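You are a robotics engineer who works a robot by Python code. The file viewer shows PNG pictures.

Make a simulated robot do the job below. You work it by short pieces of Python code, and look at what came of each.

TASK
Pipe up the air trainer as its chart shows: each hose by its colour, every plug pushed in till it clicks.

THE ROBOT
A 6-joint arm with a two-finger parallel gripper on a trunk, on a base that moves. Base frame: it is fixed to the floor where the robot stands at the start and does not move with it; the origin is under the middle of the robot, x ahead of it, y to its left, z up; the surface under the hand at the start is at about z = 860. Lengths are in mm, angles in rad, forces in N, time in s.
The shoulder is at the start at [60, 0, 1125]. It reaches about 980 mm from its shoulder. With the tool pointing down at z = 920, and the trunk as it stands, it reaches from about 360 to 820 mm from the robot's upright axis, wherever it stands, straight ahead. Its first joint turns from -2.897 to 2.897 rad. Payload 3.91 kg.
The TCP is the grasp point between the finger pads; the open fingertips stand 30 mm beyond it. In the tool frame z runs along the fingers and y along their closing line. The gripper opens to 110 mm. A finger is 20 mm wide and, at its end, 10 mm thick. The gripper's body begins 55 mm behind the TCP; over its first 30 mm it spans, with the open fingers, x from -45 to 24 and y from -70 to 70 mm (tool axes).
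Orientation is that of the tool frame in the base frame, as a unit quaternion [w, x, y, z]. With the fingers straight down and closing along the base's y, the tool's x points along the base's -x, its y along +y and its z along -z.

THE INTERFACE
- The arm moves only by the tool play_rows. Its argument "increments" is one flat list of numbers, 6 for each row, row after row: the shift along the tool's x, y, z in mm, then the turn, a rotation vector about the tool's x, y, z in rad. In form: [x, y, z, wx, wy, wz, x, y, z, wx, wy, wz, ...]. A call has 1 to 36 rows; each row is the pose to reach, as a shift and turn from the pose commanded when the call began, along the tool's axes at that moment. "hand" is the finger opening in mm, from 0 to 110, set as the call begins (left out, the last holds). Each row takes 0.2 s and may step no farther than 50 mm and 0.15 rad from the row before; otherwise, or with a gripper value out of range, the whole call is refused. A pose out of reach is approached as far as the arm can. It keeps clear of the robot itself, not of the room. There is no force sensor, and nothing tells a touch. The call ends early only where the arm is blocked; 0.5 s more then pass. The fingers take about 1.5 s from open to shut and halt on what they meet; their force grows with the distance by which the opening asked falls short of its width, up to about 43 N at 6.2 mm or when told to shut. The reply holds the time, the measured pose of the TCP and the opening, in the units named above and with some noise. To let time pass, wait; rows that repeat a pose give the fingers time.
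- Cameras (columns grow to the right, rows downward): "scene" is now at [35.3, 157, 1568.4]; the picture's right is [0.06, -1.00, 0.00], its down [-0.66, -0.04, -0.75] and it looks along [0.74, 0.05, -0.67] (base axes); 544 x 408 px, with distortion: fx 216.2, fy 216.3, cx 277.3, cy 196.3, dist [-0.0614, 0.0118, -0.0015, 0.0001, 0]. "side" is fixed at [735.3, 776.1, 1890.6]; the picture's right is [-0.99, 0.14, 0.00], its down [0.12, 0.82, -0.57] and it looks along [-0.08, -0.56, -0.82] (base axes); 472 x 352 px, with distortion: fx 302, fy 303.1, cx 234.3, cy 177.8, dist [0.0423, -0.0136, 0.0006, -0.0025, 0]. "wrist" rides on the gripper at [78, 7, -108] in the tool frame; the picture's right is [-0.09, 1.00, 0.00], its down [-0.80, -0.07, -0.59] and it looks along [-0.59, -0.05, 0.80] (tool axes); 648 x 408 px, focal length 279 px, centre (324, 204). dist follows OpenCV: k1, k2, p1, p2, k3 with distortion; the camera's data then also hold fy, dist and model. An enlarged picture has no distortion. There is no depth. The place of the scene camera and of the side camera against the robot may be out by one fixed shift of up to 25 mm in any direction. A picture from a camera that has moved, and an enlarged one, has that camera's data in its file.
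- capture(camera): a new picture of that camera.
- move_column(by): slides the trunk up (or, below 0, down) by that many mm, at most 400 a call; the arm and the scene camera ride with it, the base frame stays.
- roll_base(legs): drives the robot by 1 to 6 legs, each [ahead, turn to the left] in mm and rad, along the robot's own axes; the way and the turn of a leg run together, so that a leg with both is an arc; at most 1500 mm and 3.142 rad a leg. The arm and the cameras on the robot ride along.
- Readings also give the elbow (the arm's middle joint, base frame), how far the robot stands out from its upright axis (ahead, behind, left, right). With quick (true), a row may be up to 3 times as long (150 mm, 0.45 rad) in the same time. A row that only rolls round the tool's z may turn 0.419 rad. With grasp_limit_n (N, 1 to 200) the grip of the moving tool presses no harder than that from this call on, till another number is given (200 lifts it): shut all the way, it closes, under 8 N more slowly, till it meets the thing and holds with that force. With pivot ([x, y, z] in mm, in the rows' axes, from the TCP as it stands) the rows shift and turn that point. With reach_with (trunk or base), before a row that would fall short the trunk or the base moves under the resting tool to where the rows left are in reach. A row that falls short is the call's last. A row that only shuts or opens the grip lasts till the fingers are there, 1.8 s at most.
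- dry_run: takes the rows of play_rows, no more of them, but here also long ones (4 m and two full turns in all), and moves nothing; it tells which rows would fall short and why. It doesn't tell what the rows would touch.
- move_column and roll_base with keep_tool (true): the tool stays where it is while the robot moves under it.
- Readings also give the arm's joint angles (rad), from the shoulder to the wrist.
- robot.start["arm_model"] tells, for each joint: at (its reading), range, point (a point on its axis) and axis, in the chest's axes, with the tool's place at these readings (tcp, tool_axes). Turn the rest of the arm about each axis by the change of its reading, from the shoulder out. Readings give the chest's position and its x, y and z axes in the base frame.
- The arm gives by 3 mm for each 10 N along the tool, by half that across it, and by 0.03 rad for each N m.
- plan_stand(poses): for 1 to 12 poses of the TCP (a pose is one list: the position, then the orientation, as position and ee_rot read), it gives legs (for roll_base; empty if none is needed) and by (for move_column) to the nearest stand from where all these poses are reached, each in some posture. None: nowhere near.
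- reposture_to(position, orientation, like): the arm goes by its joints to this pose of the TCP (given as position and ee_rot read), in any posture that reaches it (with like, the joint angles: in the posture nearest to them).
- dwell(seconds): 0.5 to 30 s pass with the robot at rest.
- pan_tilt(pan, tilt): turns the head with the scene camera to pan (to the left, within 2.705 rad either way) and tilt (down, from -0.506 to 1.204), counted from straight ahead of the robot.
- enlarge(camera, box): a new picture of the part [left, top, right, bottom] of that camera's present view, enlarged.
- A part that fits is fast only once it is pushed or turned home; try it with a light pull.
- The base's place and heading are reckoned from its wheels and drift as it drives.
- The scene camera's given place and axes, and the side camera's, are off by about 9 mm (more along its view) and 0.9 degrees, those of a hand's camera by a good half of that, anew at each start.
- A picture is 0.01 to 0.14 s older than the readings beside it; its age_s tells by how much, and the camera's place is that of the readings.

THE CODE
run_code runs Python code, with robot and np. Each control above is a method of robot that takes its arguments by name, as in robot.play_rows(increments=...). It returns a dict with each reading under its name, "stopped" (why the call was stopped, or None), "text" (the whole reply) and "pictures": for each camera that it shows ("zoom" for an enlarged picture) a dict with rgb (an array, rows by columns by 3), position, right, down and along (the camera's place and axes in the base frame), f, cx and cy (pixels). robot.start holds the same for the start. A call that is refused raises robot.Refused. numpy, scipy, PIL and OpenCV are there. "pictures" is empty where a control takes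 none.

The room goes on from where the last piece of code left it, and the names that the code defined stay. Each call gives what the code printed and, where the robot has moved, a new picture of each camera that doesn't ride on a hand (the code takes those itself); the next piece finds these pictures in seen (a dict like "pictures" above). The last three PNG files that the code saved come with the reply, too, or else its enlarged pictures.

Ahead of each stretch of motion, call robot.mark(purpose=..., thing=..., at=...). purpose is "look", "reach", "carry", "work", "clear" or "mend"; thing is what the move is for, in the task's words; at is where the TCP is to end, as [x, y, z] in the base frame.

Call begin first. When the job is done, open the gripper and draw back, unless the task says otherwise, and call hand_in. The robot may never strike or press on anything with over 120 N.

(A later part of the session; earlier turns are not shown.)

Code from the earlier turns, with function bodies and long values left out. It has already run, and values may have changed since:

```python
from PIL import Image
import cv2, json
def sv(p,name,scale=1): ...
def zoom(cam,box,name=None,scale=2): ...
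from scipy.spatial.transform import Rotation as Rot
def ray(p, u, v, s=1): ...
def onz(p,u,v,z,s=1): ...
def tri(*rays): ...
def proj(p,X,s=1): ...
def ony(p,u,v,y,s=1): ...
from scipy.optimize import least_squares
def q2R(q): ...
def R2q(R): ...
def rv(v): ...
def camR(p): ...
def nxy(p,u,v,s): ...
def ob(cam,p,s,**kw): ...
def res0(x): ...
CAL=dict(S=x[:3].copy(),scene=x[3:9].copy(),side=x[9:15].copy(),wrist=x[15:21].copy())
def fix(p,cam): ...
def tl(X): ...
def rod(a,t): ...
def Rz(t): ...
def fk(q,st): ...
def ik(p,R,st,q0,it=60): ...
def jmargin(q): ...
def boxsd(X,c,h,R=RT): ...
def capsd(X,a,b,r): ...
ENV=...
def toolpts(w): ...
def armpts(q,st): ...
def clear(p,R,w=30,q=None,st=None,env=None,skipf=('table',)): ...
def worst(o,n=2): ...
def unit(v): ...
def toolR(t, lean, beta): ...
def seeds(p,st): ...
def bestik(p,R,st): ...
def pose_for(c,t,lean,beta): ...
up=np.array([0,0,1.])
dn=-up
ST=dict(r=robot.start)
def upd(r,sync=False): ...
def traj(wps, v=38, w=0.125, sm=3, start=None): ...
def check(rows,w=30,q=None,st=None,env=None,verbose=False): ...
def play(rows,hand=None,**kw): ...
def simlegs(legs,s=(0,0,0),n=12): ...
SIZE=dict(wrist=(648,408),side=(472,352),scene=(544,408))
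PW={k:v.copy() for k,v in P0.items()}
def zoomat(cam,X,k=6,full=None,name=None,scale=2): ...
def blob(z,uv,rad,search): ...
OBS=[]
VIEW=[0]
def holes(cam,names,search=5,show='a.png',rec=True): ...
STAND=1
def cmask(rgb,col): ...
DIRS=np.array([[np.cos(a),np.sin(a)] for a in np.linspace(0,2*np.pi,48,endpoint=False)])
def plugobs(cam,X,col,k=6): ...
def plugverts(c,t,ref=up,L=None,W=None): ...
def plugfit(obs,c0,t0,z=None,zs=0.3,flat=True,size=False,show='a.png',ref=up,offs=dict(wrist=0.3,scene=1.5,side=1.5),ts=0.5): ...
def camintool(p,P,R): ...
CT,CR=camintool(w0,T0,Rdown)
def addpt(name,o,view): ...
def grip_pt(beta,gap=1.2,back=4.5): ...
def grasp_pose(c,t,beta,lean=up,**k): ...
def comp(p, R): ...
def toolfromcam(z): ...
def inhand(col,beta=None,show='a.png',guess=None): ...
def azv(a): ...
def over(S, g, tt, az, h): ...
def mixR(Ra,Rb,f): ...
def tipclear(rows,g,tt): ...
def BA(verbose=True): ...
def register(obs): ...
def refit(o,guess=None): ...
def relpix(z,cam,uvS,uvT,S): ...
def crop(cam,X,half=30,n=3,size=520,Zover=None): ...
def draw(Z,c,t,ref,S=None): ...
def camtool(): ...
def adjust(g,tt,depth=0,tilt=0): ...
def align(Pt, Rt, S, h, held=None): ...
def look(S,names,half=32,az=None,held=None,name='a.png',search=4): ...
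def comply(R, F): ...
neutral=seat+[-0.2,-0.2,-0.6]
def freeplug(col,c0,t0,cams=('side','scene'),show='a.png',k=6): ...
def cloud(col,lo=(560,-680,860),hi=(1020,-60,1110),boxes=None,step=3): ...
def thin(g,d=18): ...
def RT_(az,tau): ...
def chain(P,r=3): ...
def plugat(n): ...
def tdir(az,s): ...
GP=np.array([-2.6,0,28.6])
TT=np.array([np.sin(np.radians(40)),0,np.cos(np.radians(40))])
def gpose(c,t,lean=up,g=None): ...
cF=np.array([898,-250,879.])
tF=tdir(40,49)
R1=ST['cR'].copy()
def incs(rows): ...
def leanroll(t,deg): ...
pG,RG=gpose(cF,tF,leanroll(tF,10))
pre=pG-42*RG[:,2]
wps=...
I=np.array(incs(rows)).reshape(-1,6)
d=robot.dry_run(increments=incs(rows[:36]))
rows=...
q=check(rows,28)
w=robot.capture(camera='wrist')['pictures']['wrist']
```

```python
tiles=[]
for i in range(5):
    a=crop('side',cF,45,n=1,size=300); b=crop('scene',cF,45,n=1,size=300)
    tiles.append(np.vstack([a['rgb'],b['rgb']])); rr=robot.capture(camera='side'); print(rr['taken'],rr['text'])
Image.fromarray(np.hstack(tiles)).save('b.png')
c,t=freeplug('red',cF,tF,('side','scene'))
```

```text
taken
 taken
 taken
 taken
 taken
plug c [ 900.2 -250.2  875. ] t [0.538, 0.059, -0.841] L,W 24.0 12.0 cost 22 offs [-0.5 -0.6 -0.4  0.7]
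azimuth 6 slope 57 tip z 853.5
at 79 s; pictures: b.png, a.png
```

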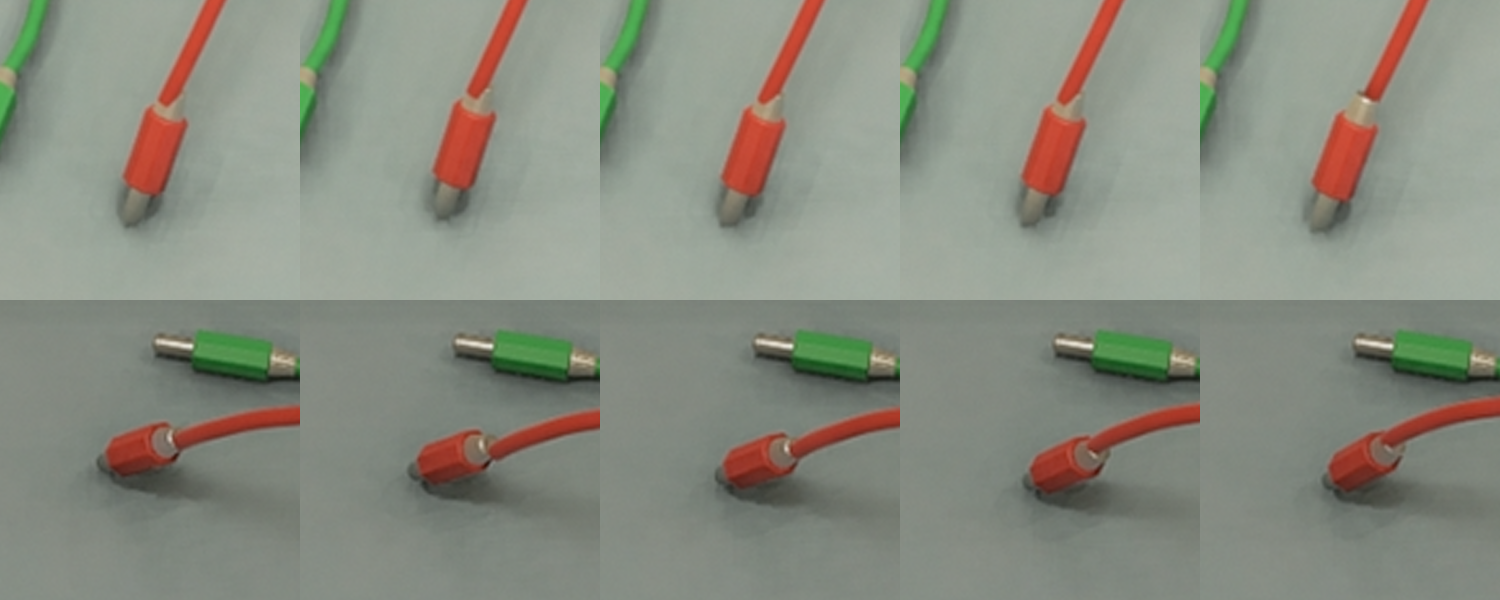

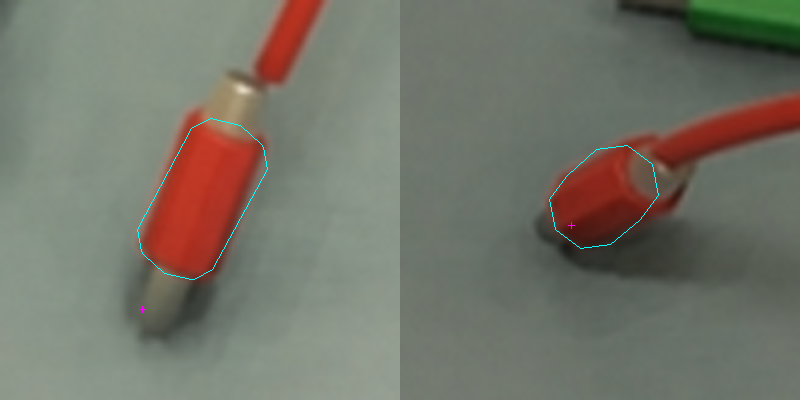

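```python
o=holes('wrist',['B','FEED','PILOT','Y'],show=None)
cF=np.array([896,-250,879.]); tF=tdir(38,50)
pG,RG=gpose(cF,tF,leanroll(tF,10)); pre=pG-40*RG[:,2]
rows=traj([(np.array([830,-320,1070.]),RT_(135,0)),(np.array([878,-262,1020.]),RT_(80,0)),(pre,RG,25)],w=0.14,sm=2.5); q=check(rows,32)
robot.mark(purpose='reach',thing='red hose free plug',at=pG.round().tolist())
r=play(rows,hand=32)
w=robot.capture(camera='wrist')['pictures']['wrist']; sv(w,'b.png',2)
tiles=[]
for i in range(4):
    po=plugobs('wrist',cF,'red',4); plugfit([po],cF,tF,flat=False,offs=dict(wrist=0.01),show=None,ts=0.15)
    tiles.append(po['z']['rgb'][:,170:480])
Image.fromarray(np.hstack(tiles)).save('a.png')
```

```text
B off [0.  0.4] dia [7.  8.3] contrast 55 225
FEED off [-0.   0.8] dia [6.9 8.1] contrast 70 255
PILOT off [-0.1  0.9] dia [6.5 8.3] contrast 67 255
Y off [-0.1  1.3] dia [5.4 9.4] contrast 63 255
rows 22 joint margin 0.54 max dq 0.16 q end [-0.18, 0.99, 1.32, -0.12, 0.76, 2.47] [('hred', (25, 21)), ('wallB', (37, 21)), ('plate', (104, 21)), ('pA', (113, 0))]
t 87.6 pos [ 893.1 -240.5  946.5] err [ 0.4  1.9 -0.6] rot err deg [-0.03, -0.23, 0.07] grip 32.0 q [-0.18, 0.99, 1.32, -0.13, 0.76, 2.47]
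plug c [ 893.4 -254.5  870. ] t [0.59, 0.49, -0.642] L,W 24.0 12.0 cost 13 offs [-0. -0.]
plug c [ 891.2 -256.2  870.8] t [0.594, 0.489, -0.639] L,W 24.0 12.0 cost 12 offs [-0. -0.]
plug c [ 898.2 -250.6  872.7] t [0.608, 0.503, -0.614] L,W 24.0 12.0 cost 9 offs [-0. -0.]
plug c [ 891.2 -256.1  870. ] t [0.592, 0.483, -0.645] L,W 24.0 12.0 cost 11 offs [-0. -0.]
at 89 s; pictures: scene, side, b.png, a.png
```

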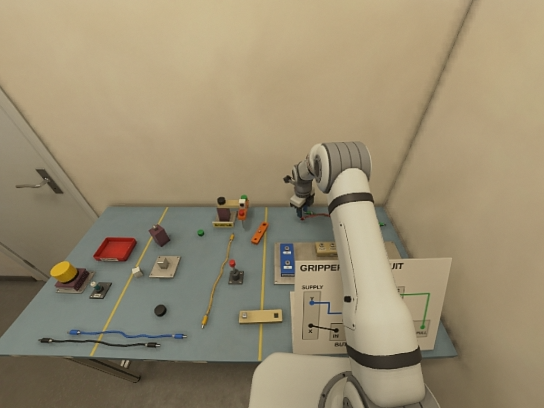

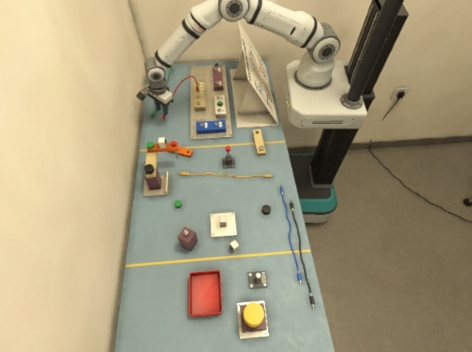

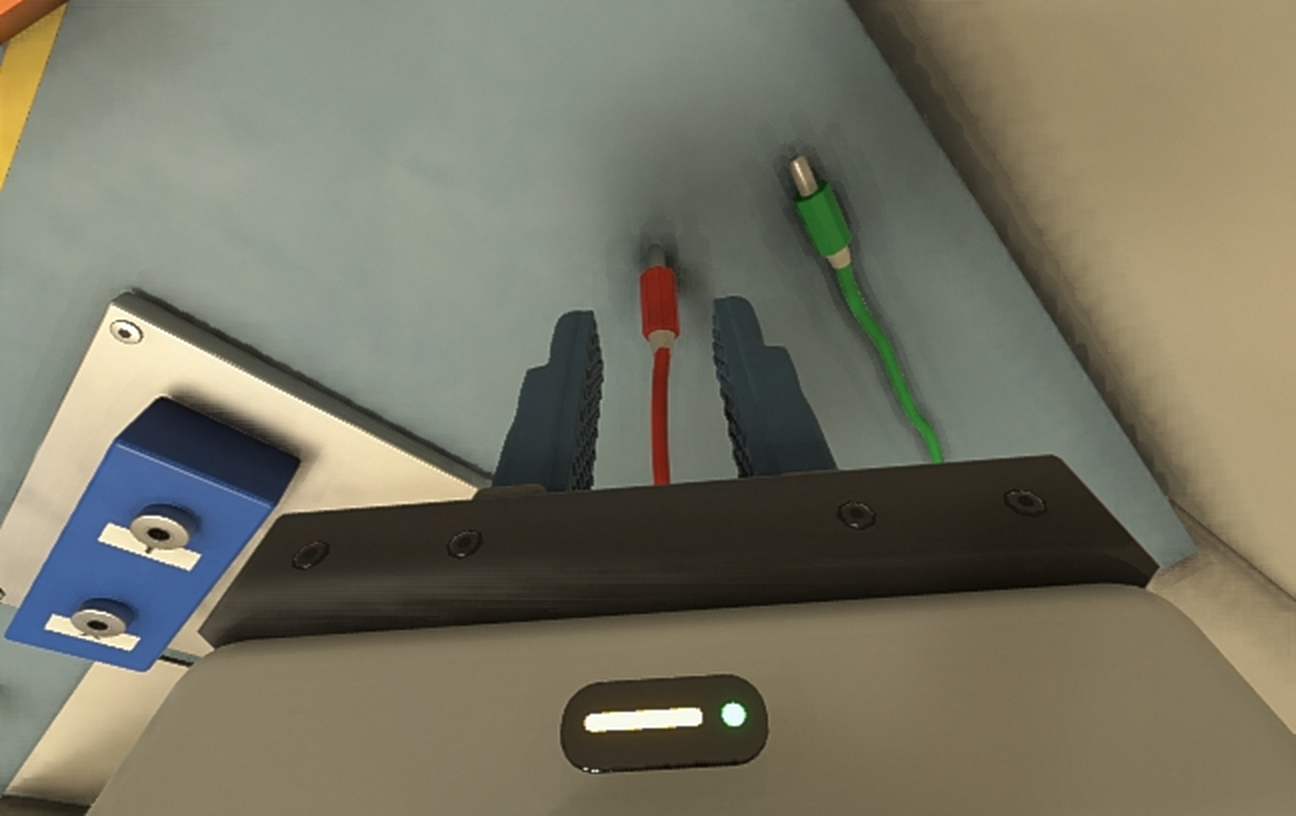

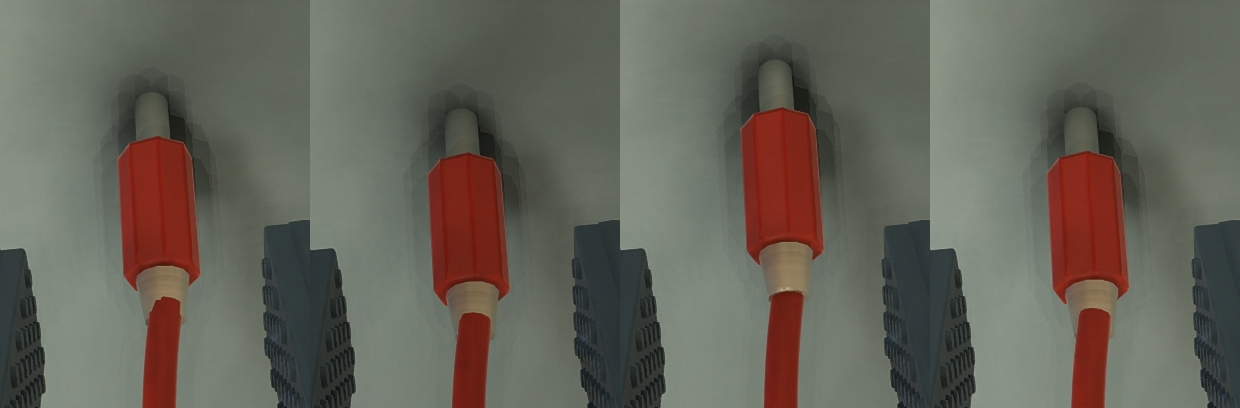

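```python
AN=np.linspace(0,2*np.pi,16,endpoint=False)[:,None]
def plugfit2(obs,c0,t0,ref=up,ontip=None,roll=None,flatz=None,ts=0.2,offs=dict(wrist=0.5,scene=0.5,side=0.5),show='a.png',cprior=None,quiet=False):
    obs=[o for o in obs if o]; t0=unit(t0); a=unit(np.cross(t0,ref)); b=np.cross(a,t0); Zs=[o.get('Z') or fix(o['z'],o['cam']) for o in obs]
    def un(x):
        t=unit(t0+x[3]*a+x[4]*b); return x[:3],t,rod(t,x[5])@ref
    def occl(x):
        c,t,rf=un(x); V=plugverts(c,t,rf); aa=unit(np.cross(t,rf)); circ=np.cos(AN)*aa+np.sin(AN)*np.cross(t,aa); W=[]
        for Z in Zs:
            back=(Z['position']-c)@t<0
            P=np.vstack([c-t*12+5*circ,c-t*20+3.6*circ,c-t*30+3.3*circ]) if back else np.vstack([c+t*12+3.3*circ,c+t*24+3.3*circ])
            H=cv2.convexHull(proj(Z,P).astype(np.float32)); pv=proj(Z,V); idx=(pv@DIRS.T).argmax(0)
            W.append(np.array([0.0 if cv2.pointPolygonTest(H,tuple(map(float,pv[i])),False)>=0 else 1.0 for i in idx]))
        return W
    def res(x,W):
        c,t,rf=un(x); V=plugverts(c,t,rf); r=[]
        for i,(o,Z) in enumerate(zip(obs,Zs)):
            d=x[6+2*i:8+2*i]; e=W[i]*(((proj(Z,V)+d*o['kk'])@DIRS.T).max(0)-o['sup'])/(0.2*o['kk']+1.0)
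            r+=[np.sign(e)*np.sqrt(2*(np.sqrt(1+e*e)-1)),d/offs[o['cam']]]
        r.append([x[3]/ts,x[4]/ts,(x[5]-roll)/0.02 if roll is not None else x[5]/2,((c+22*t)[2]-3-ontip)/0.7 if ontip else 0]+([(c[2]-flatz)/0.3,t[2]/0.01] if flatz else []))
        if cprior: r.append((c-c0)/cprior)
        return np.concatenate(r)
    best=None
    for r0 in ([roll] if roll is not None else [-0.26,0,0.26]):
        x=np.r_[c0,0,0,r0,np.zeros(2*len(obs))]
        for it in range(2): s=least_squares(res,x,args=(occl(x),),x_scale=np.r_[1,1,1,.03,.03,.1,np.ones(2*len(obs))]); x=s.x
        if best is None or s.cost<best.cost: best=s
    x=best.x; c,t,rf=un(x)
    if not quiet: print('c',c,'az %.0f slope %.0f roll %.0f tipz %.1f cost %.1f'%(np.degrees(np.arctan2(t[1],t[0])),np.degrees(np.arcsin(-t[2])),np.degrees(x[5]),(c+22*t)[2]-3,best.cost),'offs',x[6:])
    if show:
        tiles=[]
        for i,(o,Z) in enumerate(zip(obs,Zs)):
            h=int(30*o['kk']); sc=400/(2*h); im=cv2.resize(cv2.getRectSubPix(o['z']['rgb'],(2*h,2*h),tuple(map(float,o['c']))),(400,400),interpolation=cv2.INTER_CUBIC)
            Z2=dict(Z); d=x[6+2*i:8+2*i]*o['kk']; Z2.update(f=Z['f']*sc,cx=(Z['cx']+d[0]-o['c'][0])*sc+199.5,cy=(Z['cy']+d[1]-o['c'][1])*sc+199.5,rgb=im)
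            tiles.append(draw(Z2,c,t,rf))
        Image.fromarray(np.hstack(tiles)).save(show)
    return c,t
ZT=859.8
Cs=[];Ts=[]
for i in range(6):
    po=[plugobs('wrist',cF,'red',4),plugobs('side',cF,'red')]
    c,t=plugfit2(po,cF,tF,ontip=ZT,offs=dict(wrist=0.5,side=1.5)); Cs.append(c);Ts.append(t)
print(np.mean(Cs,0),np.mean(Ts,0).round(3).tolist())
```

```text
c [ 893.1 -253.   881.9] az 31 slope 60 roll 17 tipz 859.8 cost 23.0 offs [-0.2  0.7 -5.5  4.4]
c [ 899.4 -248.6  880.7] az 33 slope 55 roll 18 tipz 859.7 cost 17.8 offs [ 0.1 -0.1  1.7 -0.3]
c [ 899.5 -248.3  880.7] az 33 slope 55 roll -28 tipz 859.7 cost 8.4 offs [ 0.   0.1 -0.7  1.2]
c [ 897.2 -250.   881.7] az 31 slope 60 roll -32 tipz 859.6 cost 14.9 offs [-0.1  0.5 -3.8  3.2]
c [ 901.  -248.   880.7] az 33 slope 55 roll 17 tipz 859.8 cost 7.0 offs [0.  0.1 0.  0.8]
c [ 900.9 -247.8  880.8] az 33 slope 55 roll -29 tipz 859.8 cost 7.0 offs [-0.   0.1 -0.7  1. ]
[ 898.5 -249.3  881.1] [0.464, 0.295, -0.834]
at 97 s; pictures: a.png
```

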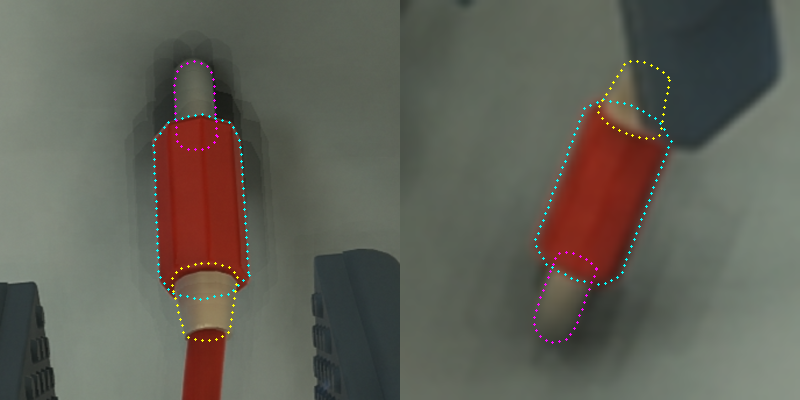

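```python
cF=np.array([898.3,-249.4,881.]); tF=tdir(32.5,56.5)
pG,RG=gpose(cF,tF,leanroll(tF,25)); 
ERR=np.array([0.0,1.5,-1.3])   # usual offset of the true pose from the command
rows=traj([(pG-ERR-14*RG[:,2],RG,16),(pG-ERR,RG,10)],sm=1.5,w=0.1); check(rows,32)
robot.mark(purpose='reach',thing='red hose free plug',at=pG.round().tolist())
r=play(rows)
def intool(col,cams=('wrist',),ontip=None,flatz=None,show='a.png',guess=None,ts=0.2,roll=None):
    full=robot.capture(camera='wrist')['pictures']['wrist']; Pt,Rt=toolfromcam(full); g,tt=guess or (GP,TT)
    po=[plugobs(cam,Pt+Rt@g,col,4 if cam=='wrist' else 6) for cam in cams]
    c,t=plugfit2(po,Pt+Rt@g,Rt@tt,ref=Rt@np.cross([0,1,0],tt),ontip=ontip,flatz=flatz,offs=dict(wrist=0.01,side=1.0,scene=1.0),show=show,ts=ts,roll=roll,quiet=True)
    g=Rt.T@(c-Pt); tt=Rt.T@t; print('in tool: centre',g,'beta %.1f side %.1f'%(np.degrees(np.arctan2(tt[0],tt[2])),np.degrees(np.arcsin(tt[1]))),'world',c); return g,tt
for i in range(4): intool('red',ontip=ZT)
```

```text
rows 6 joint margin 0.39 max dq 0.10 q end [-0.24, 1.07, 1.29, -0.41, 0.75, 2.61] [('hred', (23, 2)), ('wallB', (38, 0)), ('table', (88, 5)), ('plate', (94, 5))]
t 98.9 pos [ 896.9 -239.1  909.1] err [-0.3  2.3 -0.3] rot err deg [-0.01, -0.02, -0.17] grip 32.0 q [-0.24, 1.08, 1.29, -0.41, 0.75, 2.62]
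in tool: centre [-0.3  1.5 29.7] beta 45.2 side 0.9 world [ 900.6 -249.1  880.1]
in tool: centre [-0.4  1.6 29.9] beta 45.6 side 0.8 world [ 900.6 -249.2  880. ]
in tool: centre [-0.4  1.6 29.9] beta 45.6 side 0.8 world [ 900.6 -249.2  880. ]
in tool: centre [-0.4  1.6 29.9] beta 45.6 side 0.8 world [ 900.6 -249.2  880. ]
at 99 s; pictures: scene, side, a.png
```

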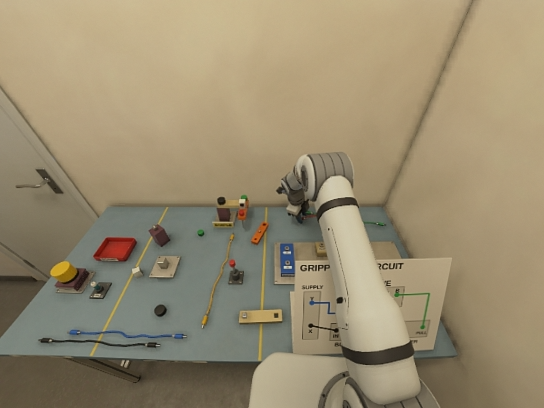

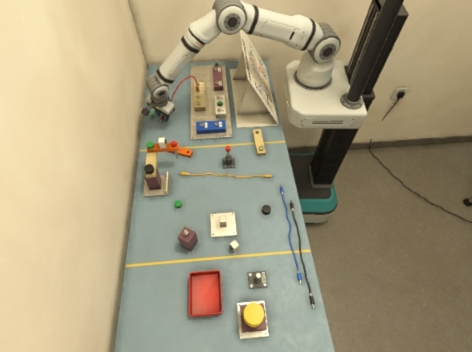

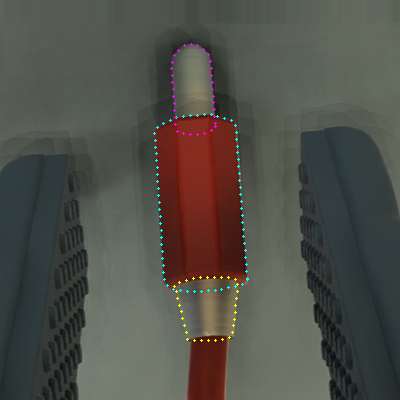

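```python
def nudge(g,tt,gw=None,frac=1.0):
    # command that puts the plug seen at (g,tt) in the tool frame at the wanted grip point
    gw=GP if gw is None else gw; dR=rv(np.cross(TT,tt)*frac); return ST['cp']+ST['cR']@(g-dR@gw),ST['cR']@dR
p_,R_=nudge(np.array([-0.4,1.6,29.9]),rod([0,1,0],np.radians(5))@TT,np.array([-2.2,0,29.]),0.8)
r=play([(p_,R_)]*4,hand=0)
g,tt=intool('red',cams=('wrist',),roll=0)
g,tt=intool('red',cams=('wrist',),ontip=ZT,roll=0,show='b.png')
zs=zoom('side',[140,75,200,120],'c.png')
```

```text
t 99.9 pos [ 898.4 -239.9  909.8] err [-0.   2.8  0.8] rot err deg [0.16, -0.2, -0.2] grip 10.8 q [-0.22, 1.05, 1.33, -0.36, 0.66, 2.57]
in tool: centre [-11.1  -0.3  33.7] beta 38.3 side 0.1 world [ 895.4 -256.5  876.8]
in tool: centre [-10.8  -0.3  33.1] beta 48.4 side 0.2 world [ 895.4 -256.2  877.4]
at 100 s; pictures: scene, side, a.png, b.png, c.png
```

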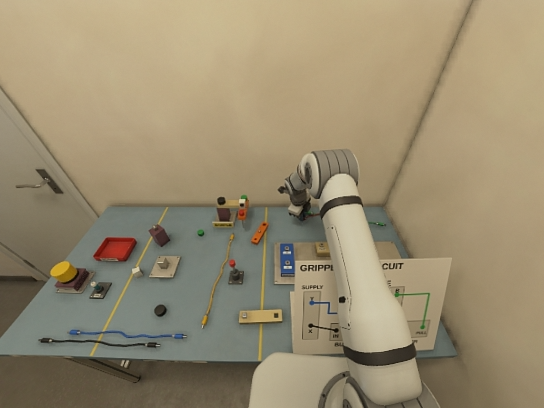

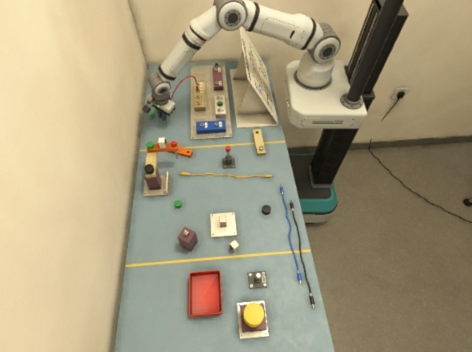

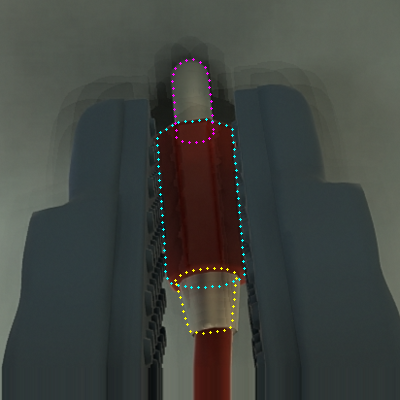

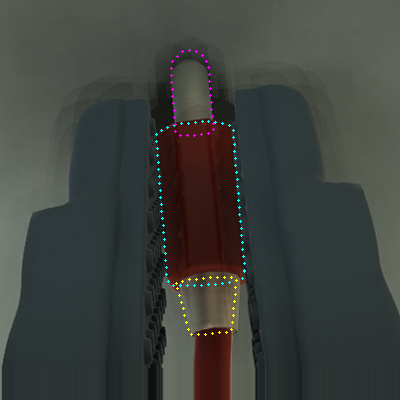

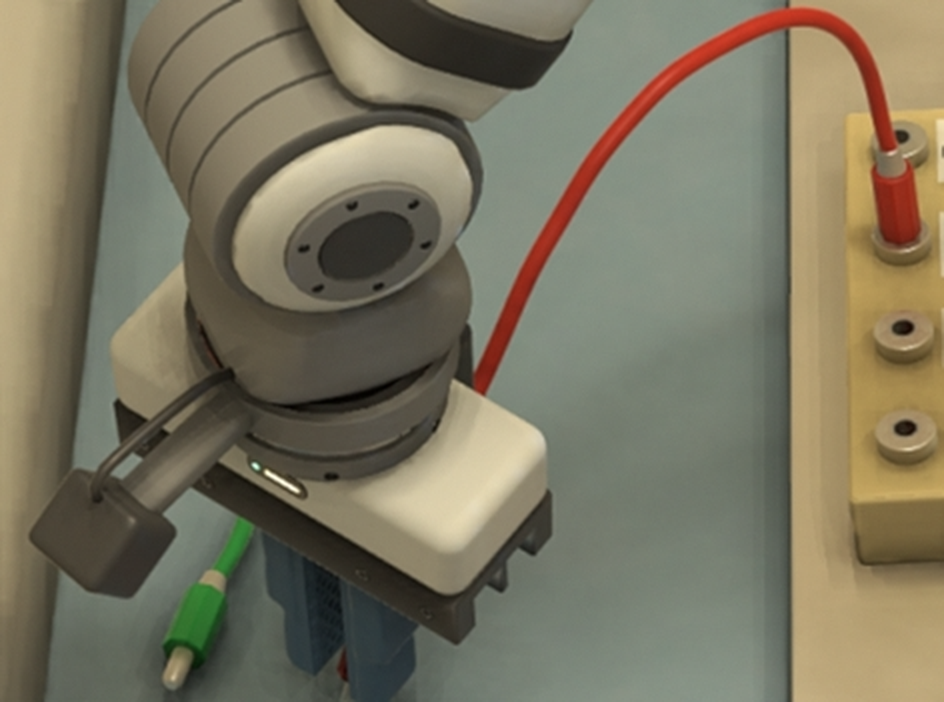

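```python
robot.mark(purpose='mend',thing='red hose free plug, better grip',at=(ST['cp']+ST['cR']@[-5,0,1]).round().tolist())
p0=ST['cp'].copy();R0=ST['cR'].copy()
rows=[(p0,R0),(p0,R0),(p0+R0@[-2.5,0,0.5],R0),(p0+R0@[-5,0,1.2],R0)]
r=play(rows,hand=19)
for i in range(5): g,tt=intool('red',ontip=ZT,roll=0)
print(robot.capture(camera='wrist')['pictures']['wrist']['age_s'])
```

```text
t 101.3 pos [ 895.1 -245.3  908.3] err [-0.5  1.6  0. ] rot err deg [0.16, -0.2, -0.2] grip 18.8 q [-0.22, 1.05, 1.35, -0.36, 0.65, 2.57]
in tool: centre [13.3  2.8 29.8] beta 45.5 side 3.1 world [ 908.8 -241.9  878.7]
in tool: centre [13.3  2.8 29.8] beta 45.4 side 3.1 world [ 908.8 -241.9  878.8]
in tool: centre [13.3  2.8 29.8] beta 45.5 side 3.1 world [ 908.8 -241.9  878.8]
in tool: centre [13.3  2.8 29.7] beta 45.3 side 3.1 world [ 908.8 -241.9  878.9]
in tool: centre [13.3  2.8 29.7] beta 45.4 side 3.1 world [ 908.8 -241.9  878.8]
0.047
at 101 s; pictures: scene, side, a.png
```

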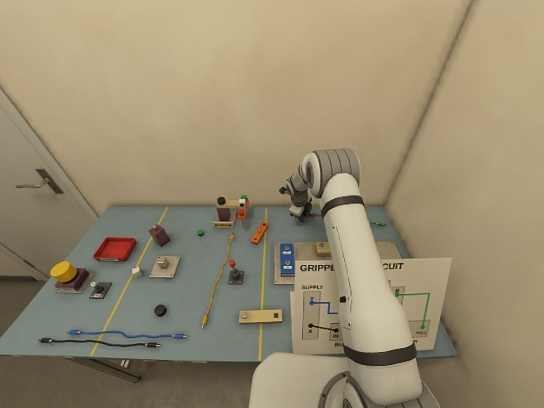

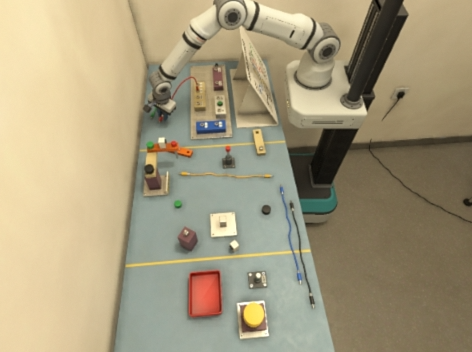

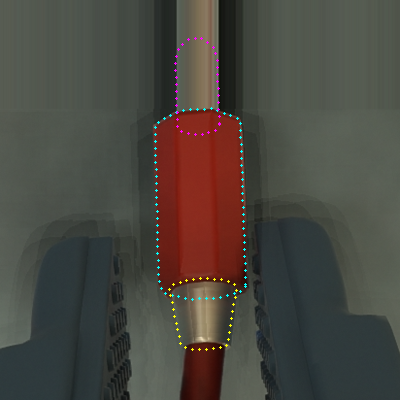

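```python
p_,R_=nudge(g,tt,np.array([-2.0,0,28.5]),0.7)
robot.mark(purpose='mend',thing='red hose free plug, better grip',at=p_.round().tolist())
rows=traj([(p_,R_,7)],sm=1); check(rows,20)
r=play(rows)
for i in range(4): g,tt=intool('red',ontip=ZT,roll=0)
zs=zoom('side',[135,65,215,130],'c.png')
```

```text
rows 3 joint margin 0.43 max dq 0.04 q end [-0.22, 1.05, 1.35, -0.35, 0.58, 2.58] [('hred', (19, 0)), ('wallB', (48, 2)), ('table', (86, 2)), ('supply', (93, 0))]
t 102.2 pos [ 904.9 -235.8  906.8] err [-0.5  1.9  0.4] rot err deg [-0.03, -0.13, 0.02] grip 18.8 q [-0.22, 1.05, 1.36, -0.35, 0.57, 2.58]
in tool: centre [-2.9  0.2 28.4] beta 42.5 side 0.6 world [ 908.3 -242.2  878.8]
in tool: centre [-2.9  0.2 28.5] beta 42.7 side 0.6 world [ 908.3 -242.2  878.7]
in tool: centre [-2.9  0.2 28.4] beta 42.6 side 0.6 world [ 908.3 -242.2  878.7]
in tool: centre [-2.9  0.2 28.5] beta 42.7 side 0.6 world [ 908.3 -242.2  878.7]
at 102 s; pictures: scene, side, a.png, c.png
```

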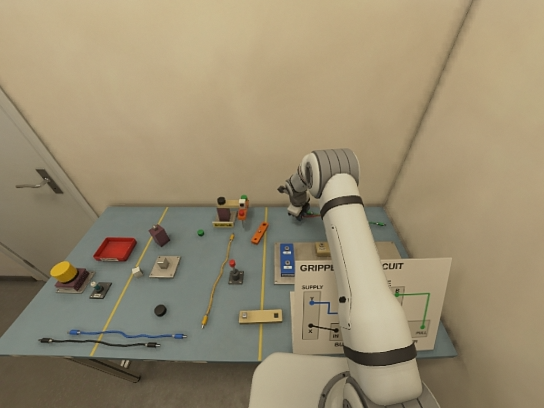

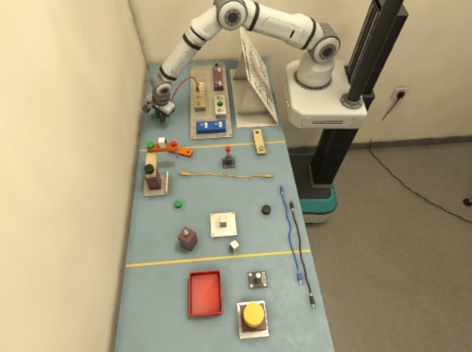

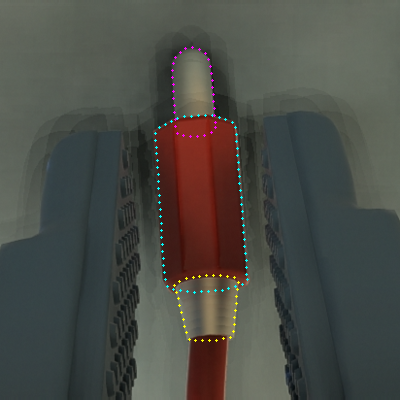

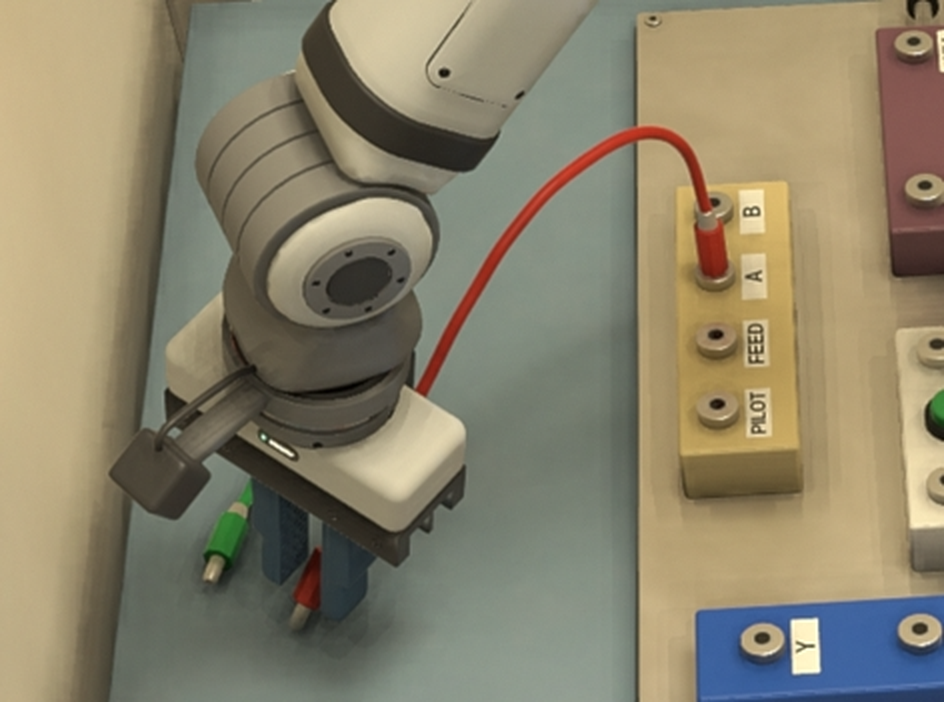

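```python
r=play([(ST['cp'],ST['cR'])]*2,hand=0)
g,tt=intool('red',ontip=ZT,roll=0)
```

```text
t 103.2 pos [ 905.2 -235.7  906.6] err [-0.2  2.   0.2] rot err deg [-0.03, -0.13, 0.02] grip 10.9 q [-0.22, 1.05, 1.36, -0.35, 0.57, 2.58]
in tool: centre [-3.7 -0.1 29.4] beta 45.6 side 1.0 world [ 908.1 -242.8  877.5]
at 103 s; pictures: scene, side, a.png
```

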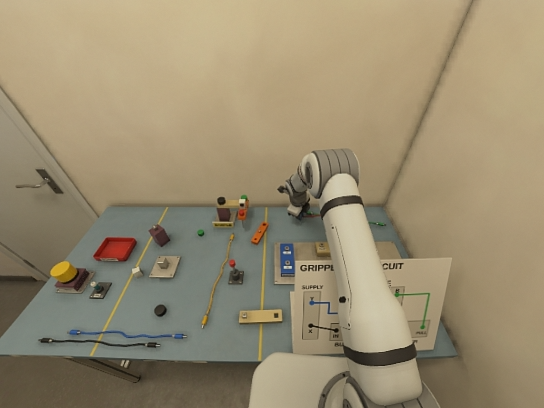

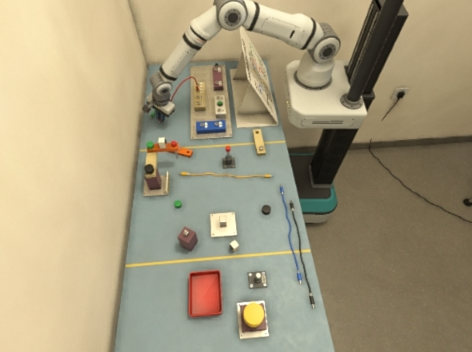

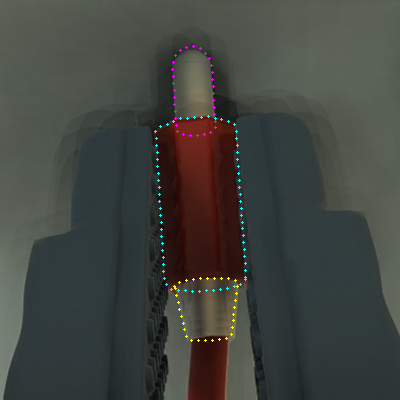

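```python
HELD=(np.array([-3.1,-0.1,28.6]),rod([0,1,0],np.radians(2.5))@TT)
def wp(C,az,tau,v=None,g=None):
    R=RT_(az,tau); p=np.array(C,float)-R@(HELD[0] if g is None else g); return (p,R) if v is None else (p,R,v)
ENV.pop('hred')
pH,RH=over(PW['PUSH'],*HELD,283,11); pH=pH-ERR
p0,R0=ST['cp'].copy(),ST['cR'].copy()
wps=[(p0+[-8,-2,35],R0,22),wp([835,-240,965],110,8),wp([740,-250,975],190,15),wp([660,-320,975],252,28),(pH+[0,8,14],mixR(RT_(252,28),RH,0.9)),(pH,RH,10)]
rows=traj(wps,w=0.135,sm=2.5); q=check(rows,12); print(tipclear(rows[3:],*HELD))
I=np.array(incs(rows)).reshape(-1,6); print(np.linalg.norm(np.diff(I[:,3:],axis=0),axis=1).round(3).tolist())
print([int(np.linalg.norm(p+R@(HELD[0]-20*HELD[1])-PW['A']-[0,0,32])) for p,R in rows])
```

```text
rows 36 joint margin 0.22 max dq 0.41 q end [0.51, 0.88, 1.72, 0.48, 1.2, -2.78] [('wallR', (23, 35)), ('cyl', (30, 35)), ('wallB', (49, 0)), ('chart', (53, 23))]
{'cyl': 12}
[0.005, 0.048, 0.098, 0.133, 0.135, 0.135, 0.135, 0.135, 0.134, 0.132, 0.134, 0.135, 0.135, 0.136, 0.136, 0.136, 0.136, 0.136, 0.136, 0.137, 0.139, 0.142, 0.143, 0.143, 0.145, 0.146, 0.147, 0.154, 0.167, 0.185, 0.192, 0.162, 0.107, 0.04, 0.013]
[217, 212, 207, 201, 196, 192, 188, 185, 183, 180, 177, 173, 169, 165, 161, 158, 155, 153, 151, 150, 147, 141, 134, 127, 122, 117, 114, 112, 109, 102, 97, 99, 105, 109, 110, 110]
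at 103 s; pictures: none, as the robot has not moved
```

```python
def qs(rows,q=None):
    q=ST['q'].copy() if q is None else q; out=[]
    for p,R in rows: q,ok=ik(p,R,ST['st'],q); out.append(q)
    return np.array(out)
print(qs(rows)[:,3:].round(2).T.tolist())
wps=[(p0+[-8,-2,35],R0,22),wp([835,-240,962],110,3),wp([745,-250,968],185,-2),wp([665,-315,972],250,16),(pH+[0,8,14],mixR(RT_(250,16),RH,0.92)),(pH,RH,10)]
rows=traj(wps,w=0.14,sm=2.5); q=check(rows,12); print(tipclear(rows[3:],*HELD))
print(qs(rows)[:,3:].round(2).T.tolist())
I=np.array(incs(rows)).reshape(-1,6); print(np.linalg.norm(np.diff(I[:,3:],axis=0),axis=1).round(3).tolist())
```

```text
[[-0.35, -0.34, -0.32, -0.3, -0.27, -0.25, -0.23, -0.21, -0.2, -0.2, -0.21, -0.22, -0.23, -0.23, -0.22, -0.2, -0.17, -0.11, -0.03, 0.09, 0.27, 0.52, 0.75, 0.89, 0.95, 0.96, 0.94, 0.9, 0.84, 0.77, 0.68, 0.6, 0.54, 0.5, 0.48, 0.48], [0.58, 0.59, 0.6, 0.61, 0.62, 0.64, 0.66, 0.68, 0.71, 0.72, 0.7, 0.66, 0.6, 0.54, 0.48, 0.43, 0.38, 0.34, 0.3, 0.27, 0.25, 0.25, 0.28, 0.33, 0.39, 0.46, 0.53, 0.6, 0.68, 0.78, 0.9, 1.02, 1.12, 1.17, 1.19, 1.2], [2.57, 2.56, 2.5, 2.38, 2.22, 2.07, 1.92, 1.78, 1.64, 1.51, 1.38, 1.26, 1.13, 1.0, 0.86, 0.7, 0.53, 0.34, 0.11, -0.14, -0.48, -0.88, -1.28, -1.59, -1.82, -2.0, -2.15, -2.28, -2.39, -2.49, -2.58, -2.65, -2.72, -2.76, -2.78, -2.78]]
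rows 36 joint margin 0.22 max dq 0.25 q end [0.51, 0.88, 1.72, 0.48, 1.2, -2.78] [('wallR', (23, 35)), ('cyl', (30, 35)), ('wallB', (49, 0)), ('valve', (56, 35))]
{'cyl': 12}
[[-0.35, -0.34, -0.32, -0.28, -0.23, -0.18, -0.14, -0.11, -0.09, -0.08, -0.06, -0.05, -0.04, -0.04, -0.03, -0.02, -0.01, -0.01, -0.0, 0.01, 0.04, 0.1, 0.17, 0.25, 0.34, 0.43, 0.51, 0.58, 0.62, 0.62, 0.6, 0.55, 0.51, 0.49, 0.48, 0.48], [0.58, 0.59, 0.6, 0.6, 0.62, 0.63, 0.66, 0.69, 0.72, 0.75, 0.75, 0.74, 0.73, 0.72, 0.71, 0.7, 0.69, 0.68, 0.67, 0.65, 0.6, 0.55, 0.52, 0.49, 0.48, 0.48, 0.5, 0.54, 0.62, 0.74, 0.87, 1.0, 1.11, 1.17, 1.19, 1.2], [2.57, 2.56, 2.49, 2.35, 2.17, 2.0, 1.82, 1.66, 1.51, 1.36, 1.21, 1.06, 0.91, 0.76, 0.61, 0.46, 0.32, 0.17, 0.02, -0.13, -0.32, -0.53, -0.76, -1.0, -1.26, -1.51, -1.76, -2.0, -2.21, -2.38, -2.52, -2.63, -2.71, -2.76, -2.78, -2.78]]
[0.005, 0.049, 0.1, 0.137, 0.139, 0.139, 0.139, 0.139, 0.138, 0.138, 0.139, 0.139, 0.139, 0.139, 0.139, 0.139, 0.139, 0.139, 0.139, 0.143, 0.147, 0.148, 0.149, 0.15, 0.152, 0.154, 0.159, 0.178, 0.206, 0.219, 0.225, 0.187, 0.122, 0.044, 0.014]
at 103 s; pictures: none, as the robot has not moved
```

```python
robot.mark(purpose='carry',thing='red hose plug to cylinder PUSH',at=pH.round().tolist())
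def go(rows,**k):
    try: return play(rows,**k)
    except robot.Refused as e:
        print('refused:',e); n=len(rows)//2; play(rows[:n],**k); k.pop('hand',None); return play(rows[n:],**k)
r=go(rows)
_holes=holes
def holes(cam,names,search=4,show='c.png',rec=True):
    o=_holes(cam,names,search,show,False); 
    if rec: OBS.extend(o)
    return o
w=robot.capture(camera='wrist')['pictures']['wrist']; sv(w,'b.png',2)
zs=zoom('side',[160,45,250,125],'c.png')
```

```text
t 110.9 pos [ 635.1 -449.1  958.4] err [ 1.1  0.7 -1. ] rot err deg [-0.19, -0.24, -0.11] grip 10.9 q [0.5, 0.88, 1.72, 0.48, 1.18, -2.79]
at 111 s; pictures: scene, side, b.png, c.png
```

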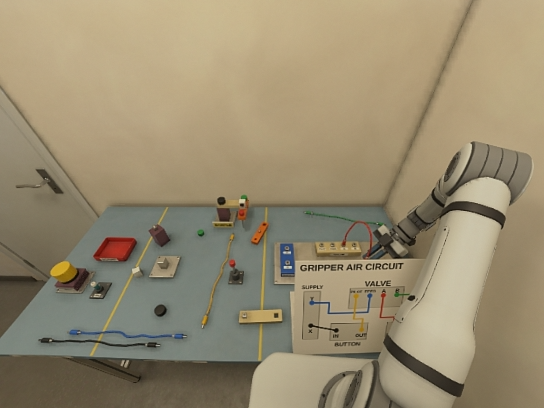

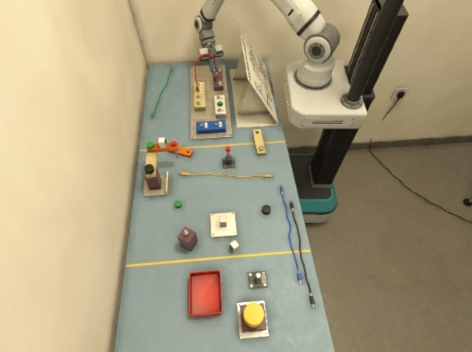

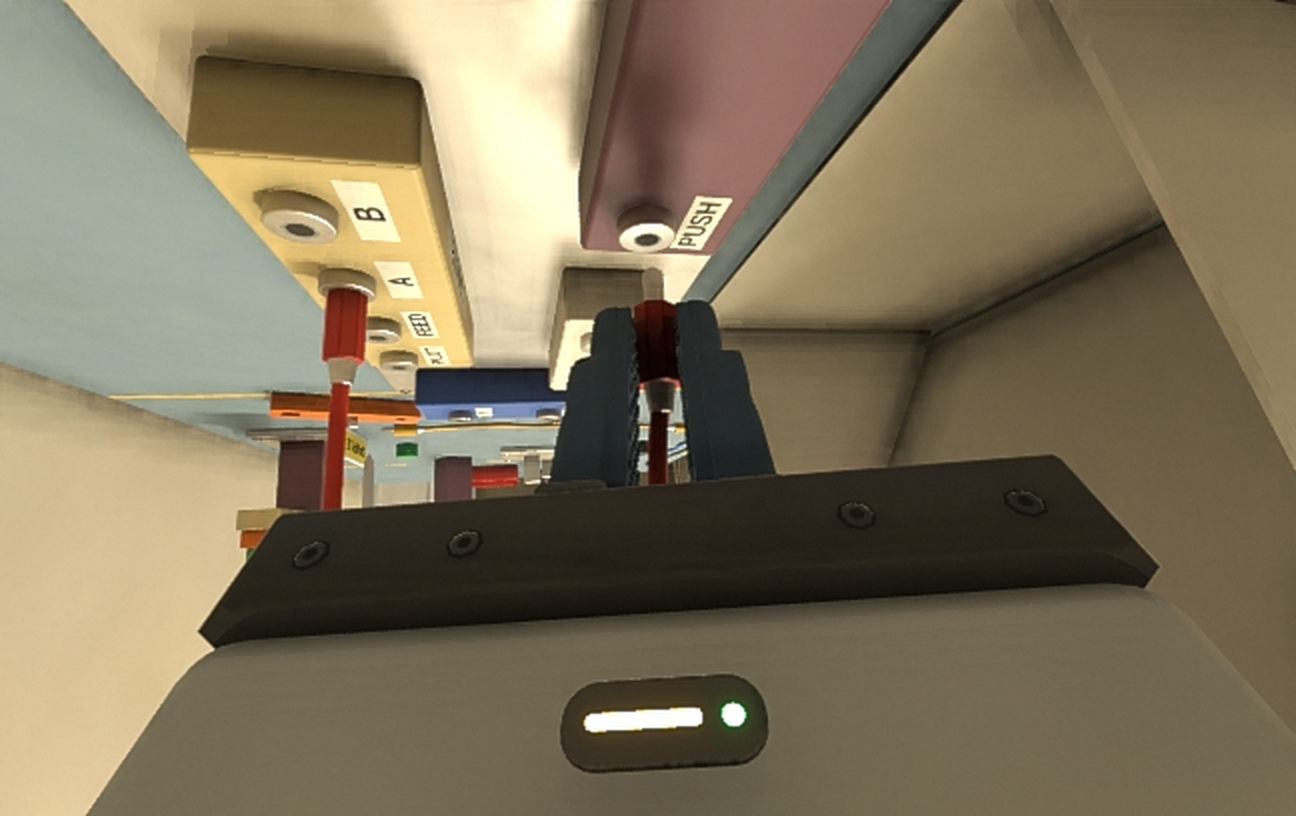

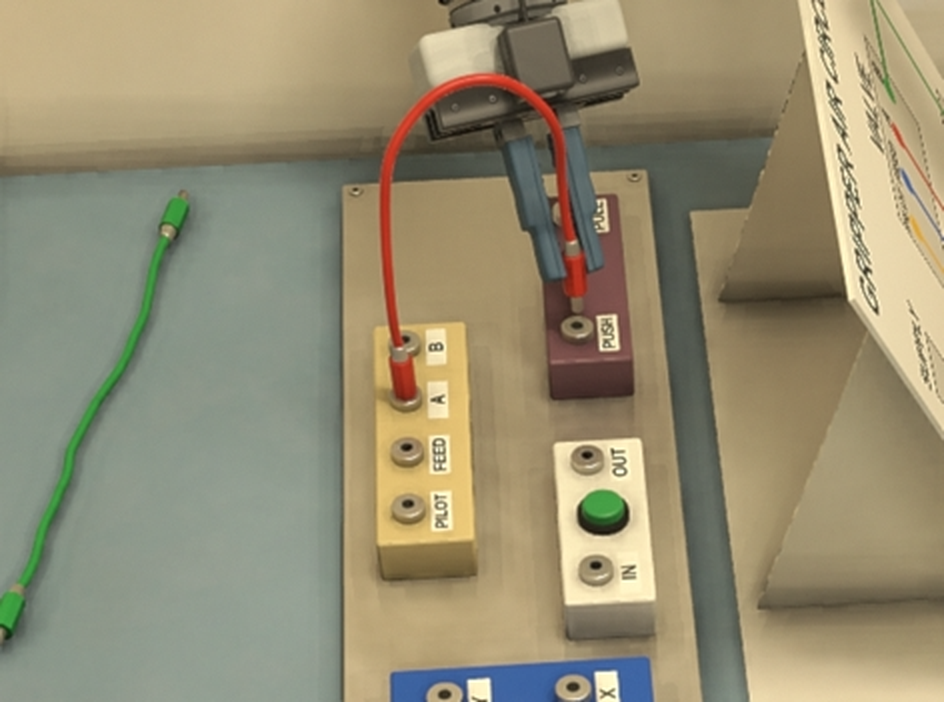

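```python
def holes(cam,names,search=4,show='c.png',rec=True):
    full=robot.capture(camera=cam)['pictures'][cam]; F=fix(full,cam); W,H=SIZE[cam]; tiles=[]; out=[]; VIEW[0]+=1
    for n in names:
        X=PW[n]; u,v=proj(F,X); dep=(X-F['position'])@F['along']
        if dep<0 or not(8<u<W-8 and 8<v<H-8): continue
        z=zoomat(cam,X,full=full); Z=fix(z,cam); uv=proj(Z,X); k=z['f']/dep
        b=blob(z,uv,3.4*k,search*k)
        if b is None: print(n,'none'); continue
        c,ev,lo,hi=b; o,d=ray(Z,*c); Xz=o+d*(X[2]-o[2])/d[2]
        an=np.linspace(0,2*np.pi,24,endpoint=False)[:,None]; pc=proj(Z,X+3.5*(np.cos(an)*[1,0,0]+np.sin(an)*[0,1,0])); e0=np.sqrt(2*np.linalg.eigvalsh(np.cov(pc.T,bias=True)))
        good=np.abs(ev-e0).max()/k<(0.3 if cam=='wrist' else 0.8) and hi-lo>40
        print(n,'off',(Xz-X)[:2],'dia',2*ev/k,'exp',2*e0/k,'ok' if good else 'REJECT')
        if good: out.append(dict(cam=cam,pic={a:z[a] for a in z if a!='rgb'},name=n,xy=nxy(z,*c,1),view=VIEW[0],stand=STAND))
        im=z['rgb'].copy(); cv2.drawMarker(im,tuple(int(round(a)) for a in c),(255,0,0),cv2.MARKER_CROSS,5,1)
        h=int(14*k); im=cv2.getRectSubPix(im,(2*h,2*h),tuple(map(float,c))); im=cv2.resize(im,(150,150),interpolation=cv2.INTER_CUBIC); cv2.putText(im,n,(3,14),0,0.5,(0,0,255),1); tiles.append(im)
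    if show and tiles: Image.fromarray(np.hstack(tiles)).save(show)
    if rec: OBS.extend(out)
    return out
def look(S,names,cams=('side','scene'),half=30,held=None,name='a.png',rec=False,show='c.png'):
    g,tt=held or HELD
    o=holes('wrist',names,show=show,rec=rec)
    if o: Pt,Rt=register(o)
    else: Pt,Rt=ST['cp']+ERR,ST['cR']; print('no holes; command used')
    Xc=(Pt+Rt@g+S)/2+[0,0,6]; CS=[crop(c,Xc,half,size=460) for c in cams]+[crop('wrist',Xc,half,size=460,Zover=(Pt,Rt))]
    LK.update(Pt=Pt,Rt=Rt,CS=CS,S=S,o=o); overlay(held,name); return Pt,Rt
LK={}
def overlay(held=None,name='a.png'):
    g,tt=held or HELD; Pt,Rt,CS,S=LK['Pt'],LK['Rt'],LK['CS'],LK['S']
    Image.fromarray(np.vstack([np.hstack([draw(Z,Pt+Rt@g,Rt@tt,Rt[:,0],S) for Z in CS]),np.hstack([Z['rgb'] for Z in CS])])).save(name)
    print('tip - socket',Pt+Rt@(g+25*tt)-S,'axis',(Rt@tt).round(3).tolist())
Pt,Rt=look(PW['PUSH'],['PUSH','B'],cams=('side',),rec=True)
```

```text
PUSH off [ 0.4 -0.4] dia [3.6 7. ] exp [3.5 7. ] ok
B off [ 0.9 -0.2] dia [3.3 8.4] exp [3.3 8.4] ok
registered tool [ 633.7 -449.4  956.8] cmd [ 634.  -449.8  959.4] read [ 635.1 -449.1  958.4] cost 1.1
tip - socket [-0.  -1.3  9.7] axis [0.005, -0.003, -1.0]
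at 111 s; pictures: c.png, a.png
```

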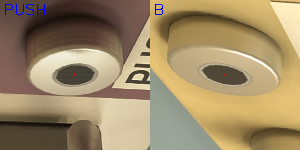

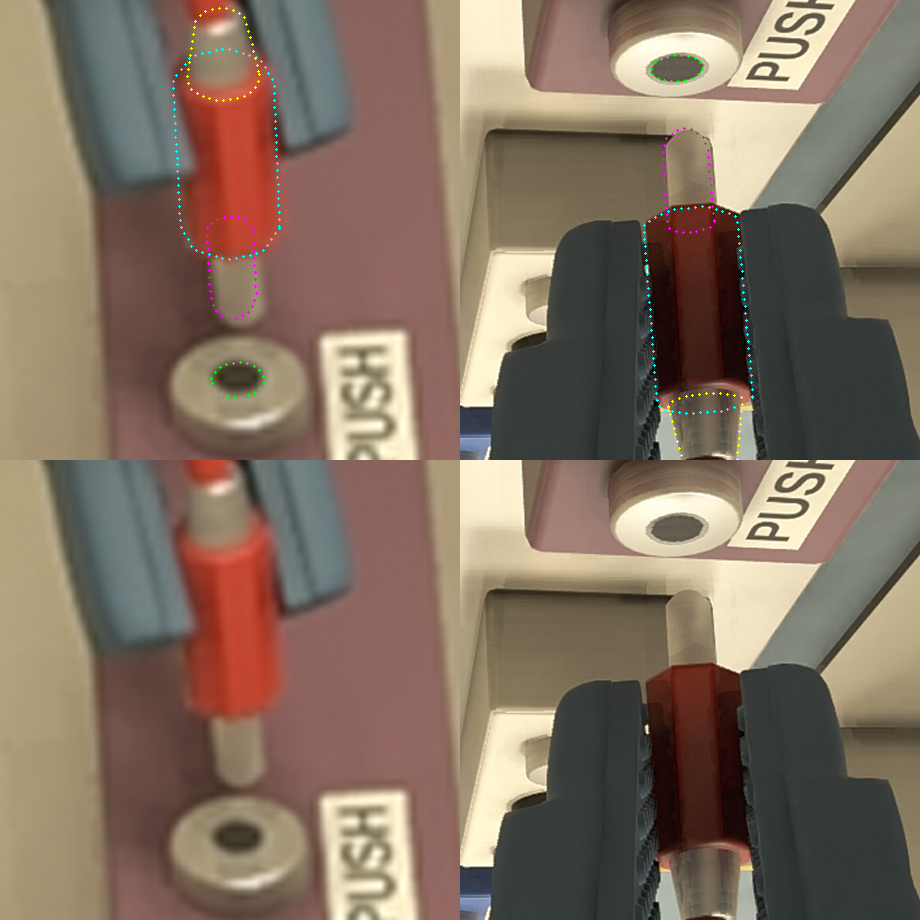

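```python
def adj(held,depth=0,tilt=0,dy=0,along=0,side=0):
    # move the tip's ball along the hand camera's ray (toward it +), tilt about it, shift sideways or along
    g,tt=held; b=g+22*tt; b=b+unit(camtool()-b)*depth+np.array([0,dy,0])+along*tt; t2=unit(rod([0,1,0],np.radians(tilt))@tt+[0,np.radians(side),0]); return b-22*t2,t2
def regZ(z,Pt,Rt):
    Z=fix(z,'wrist'); R=Rt@CR@rv(CAL['wrist'][3:]); Z.update(position=Pt+Rt@camtool(),right=R[:,0],down=R[:,1],along=R[:,2]); return Z
def heldfit(col,cams=('side',),show='b.png'):
    Pt,Rt=LK['Pt'],LK['Rt']; g,tt=HELD; po=[plugobs('wrist',Pt+Rt@g,col,4)]+[plugobs(c,Pt+Rt@g,col) for c in cams]; po[0]['Z']=regZ(po[0]['z'],Pt,Rt)
    c,t=plugfit2(po,Pt+Rt@g,Rt@tt,ref=Rt@np.cross([0,1,0],tt),roll=0,offs=dict(wrist=0.05,side=0.2,scene=0.2),show=show,quiet=True)
    g=Rt.T@(c-Pt); tt=Rt.T@t; print('fit centre',g,'beta %.1f side %.1f'%(np.degrees(np.arctan2(tt[0],tt[2])),np.degrees(np.arcsin(tt[1]))),'tip - socket',c+25*t-LK['S']); return g,tt
H2=adj(HELD,-1.2,-6.5,0.3,0.1); print(H2)
overlay(H2)
H3=heldfit('red',cams=())
```

```text
(array([-1.6,  0.2, 28.2]), array([0.6, 0. , 0.8]))
tip - socket [-0.6  0.1  9.1] axis [-0.02, 0.107, -0.994]
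fit centre [-4.8 -0.2 33.3] beta 38.9 side 2.0 tip - socket [-2.1  4.4  7.3]
at 111 s; pictures: a.png, b.png
```

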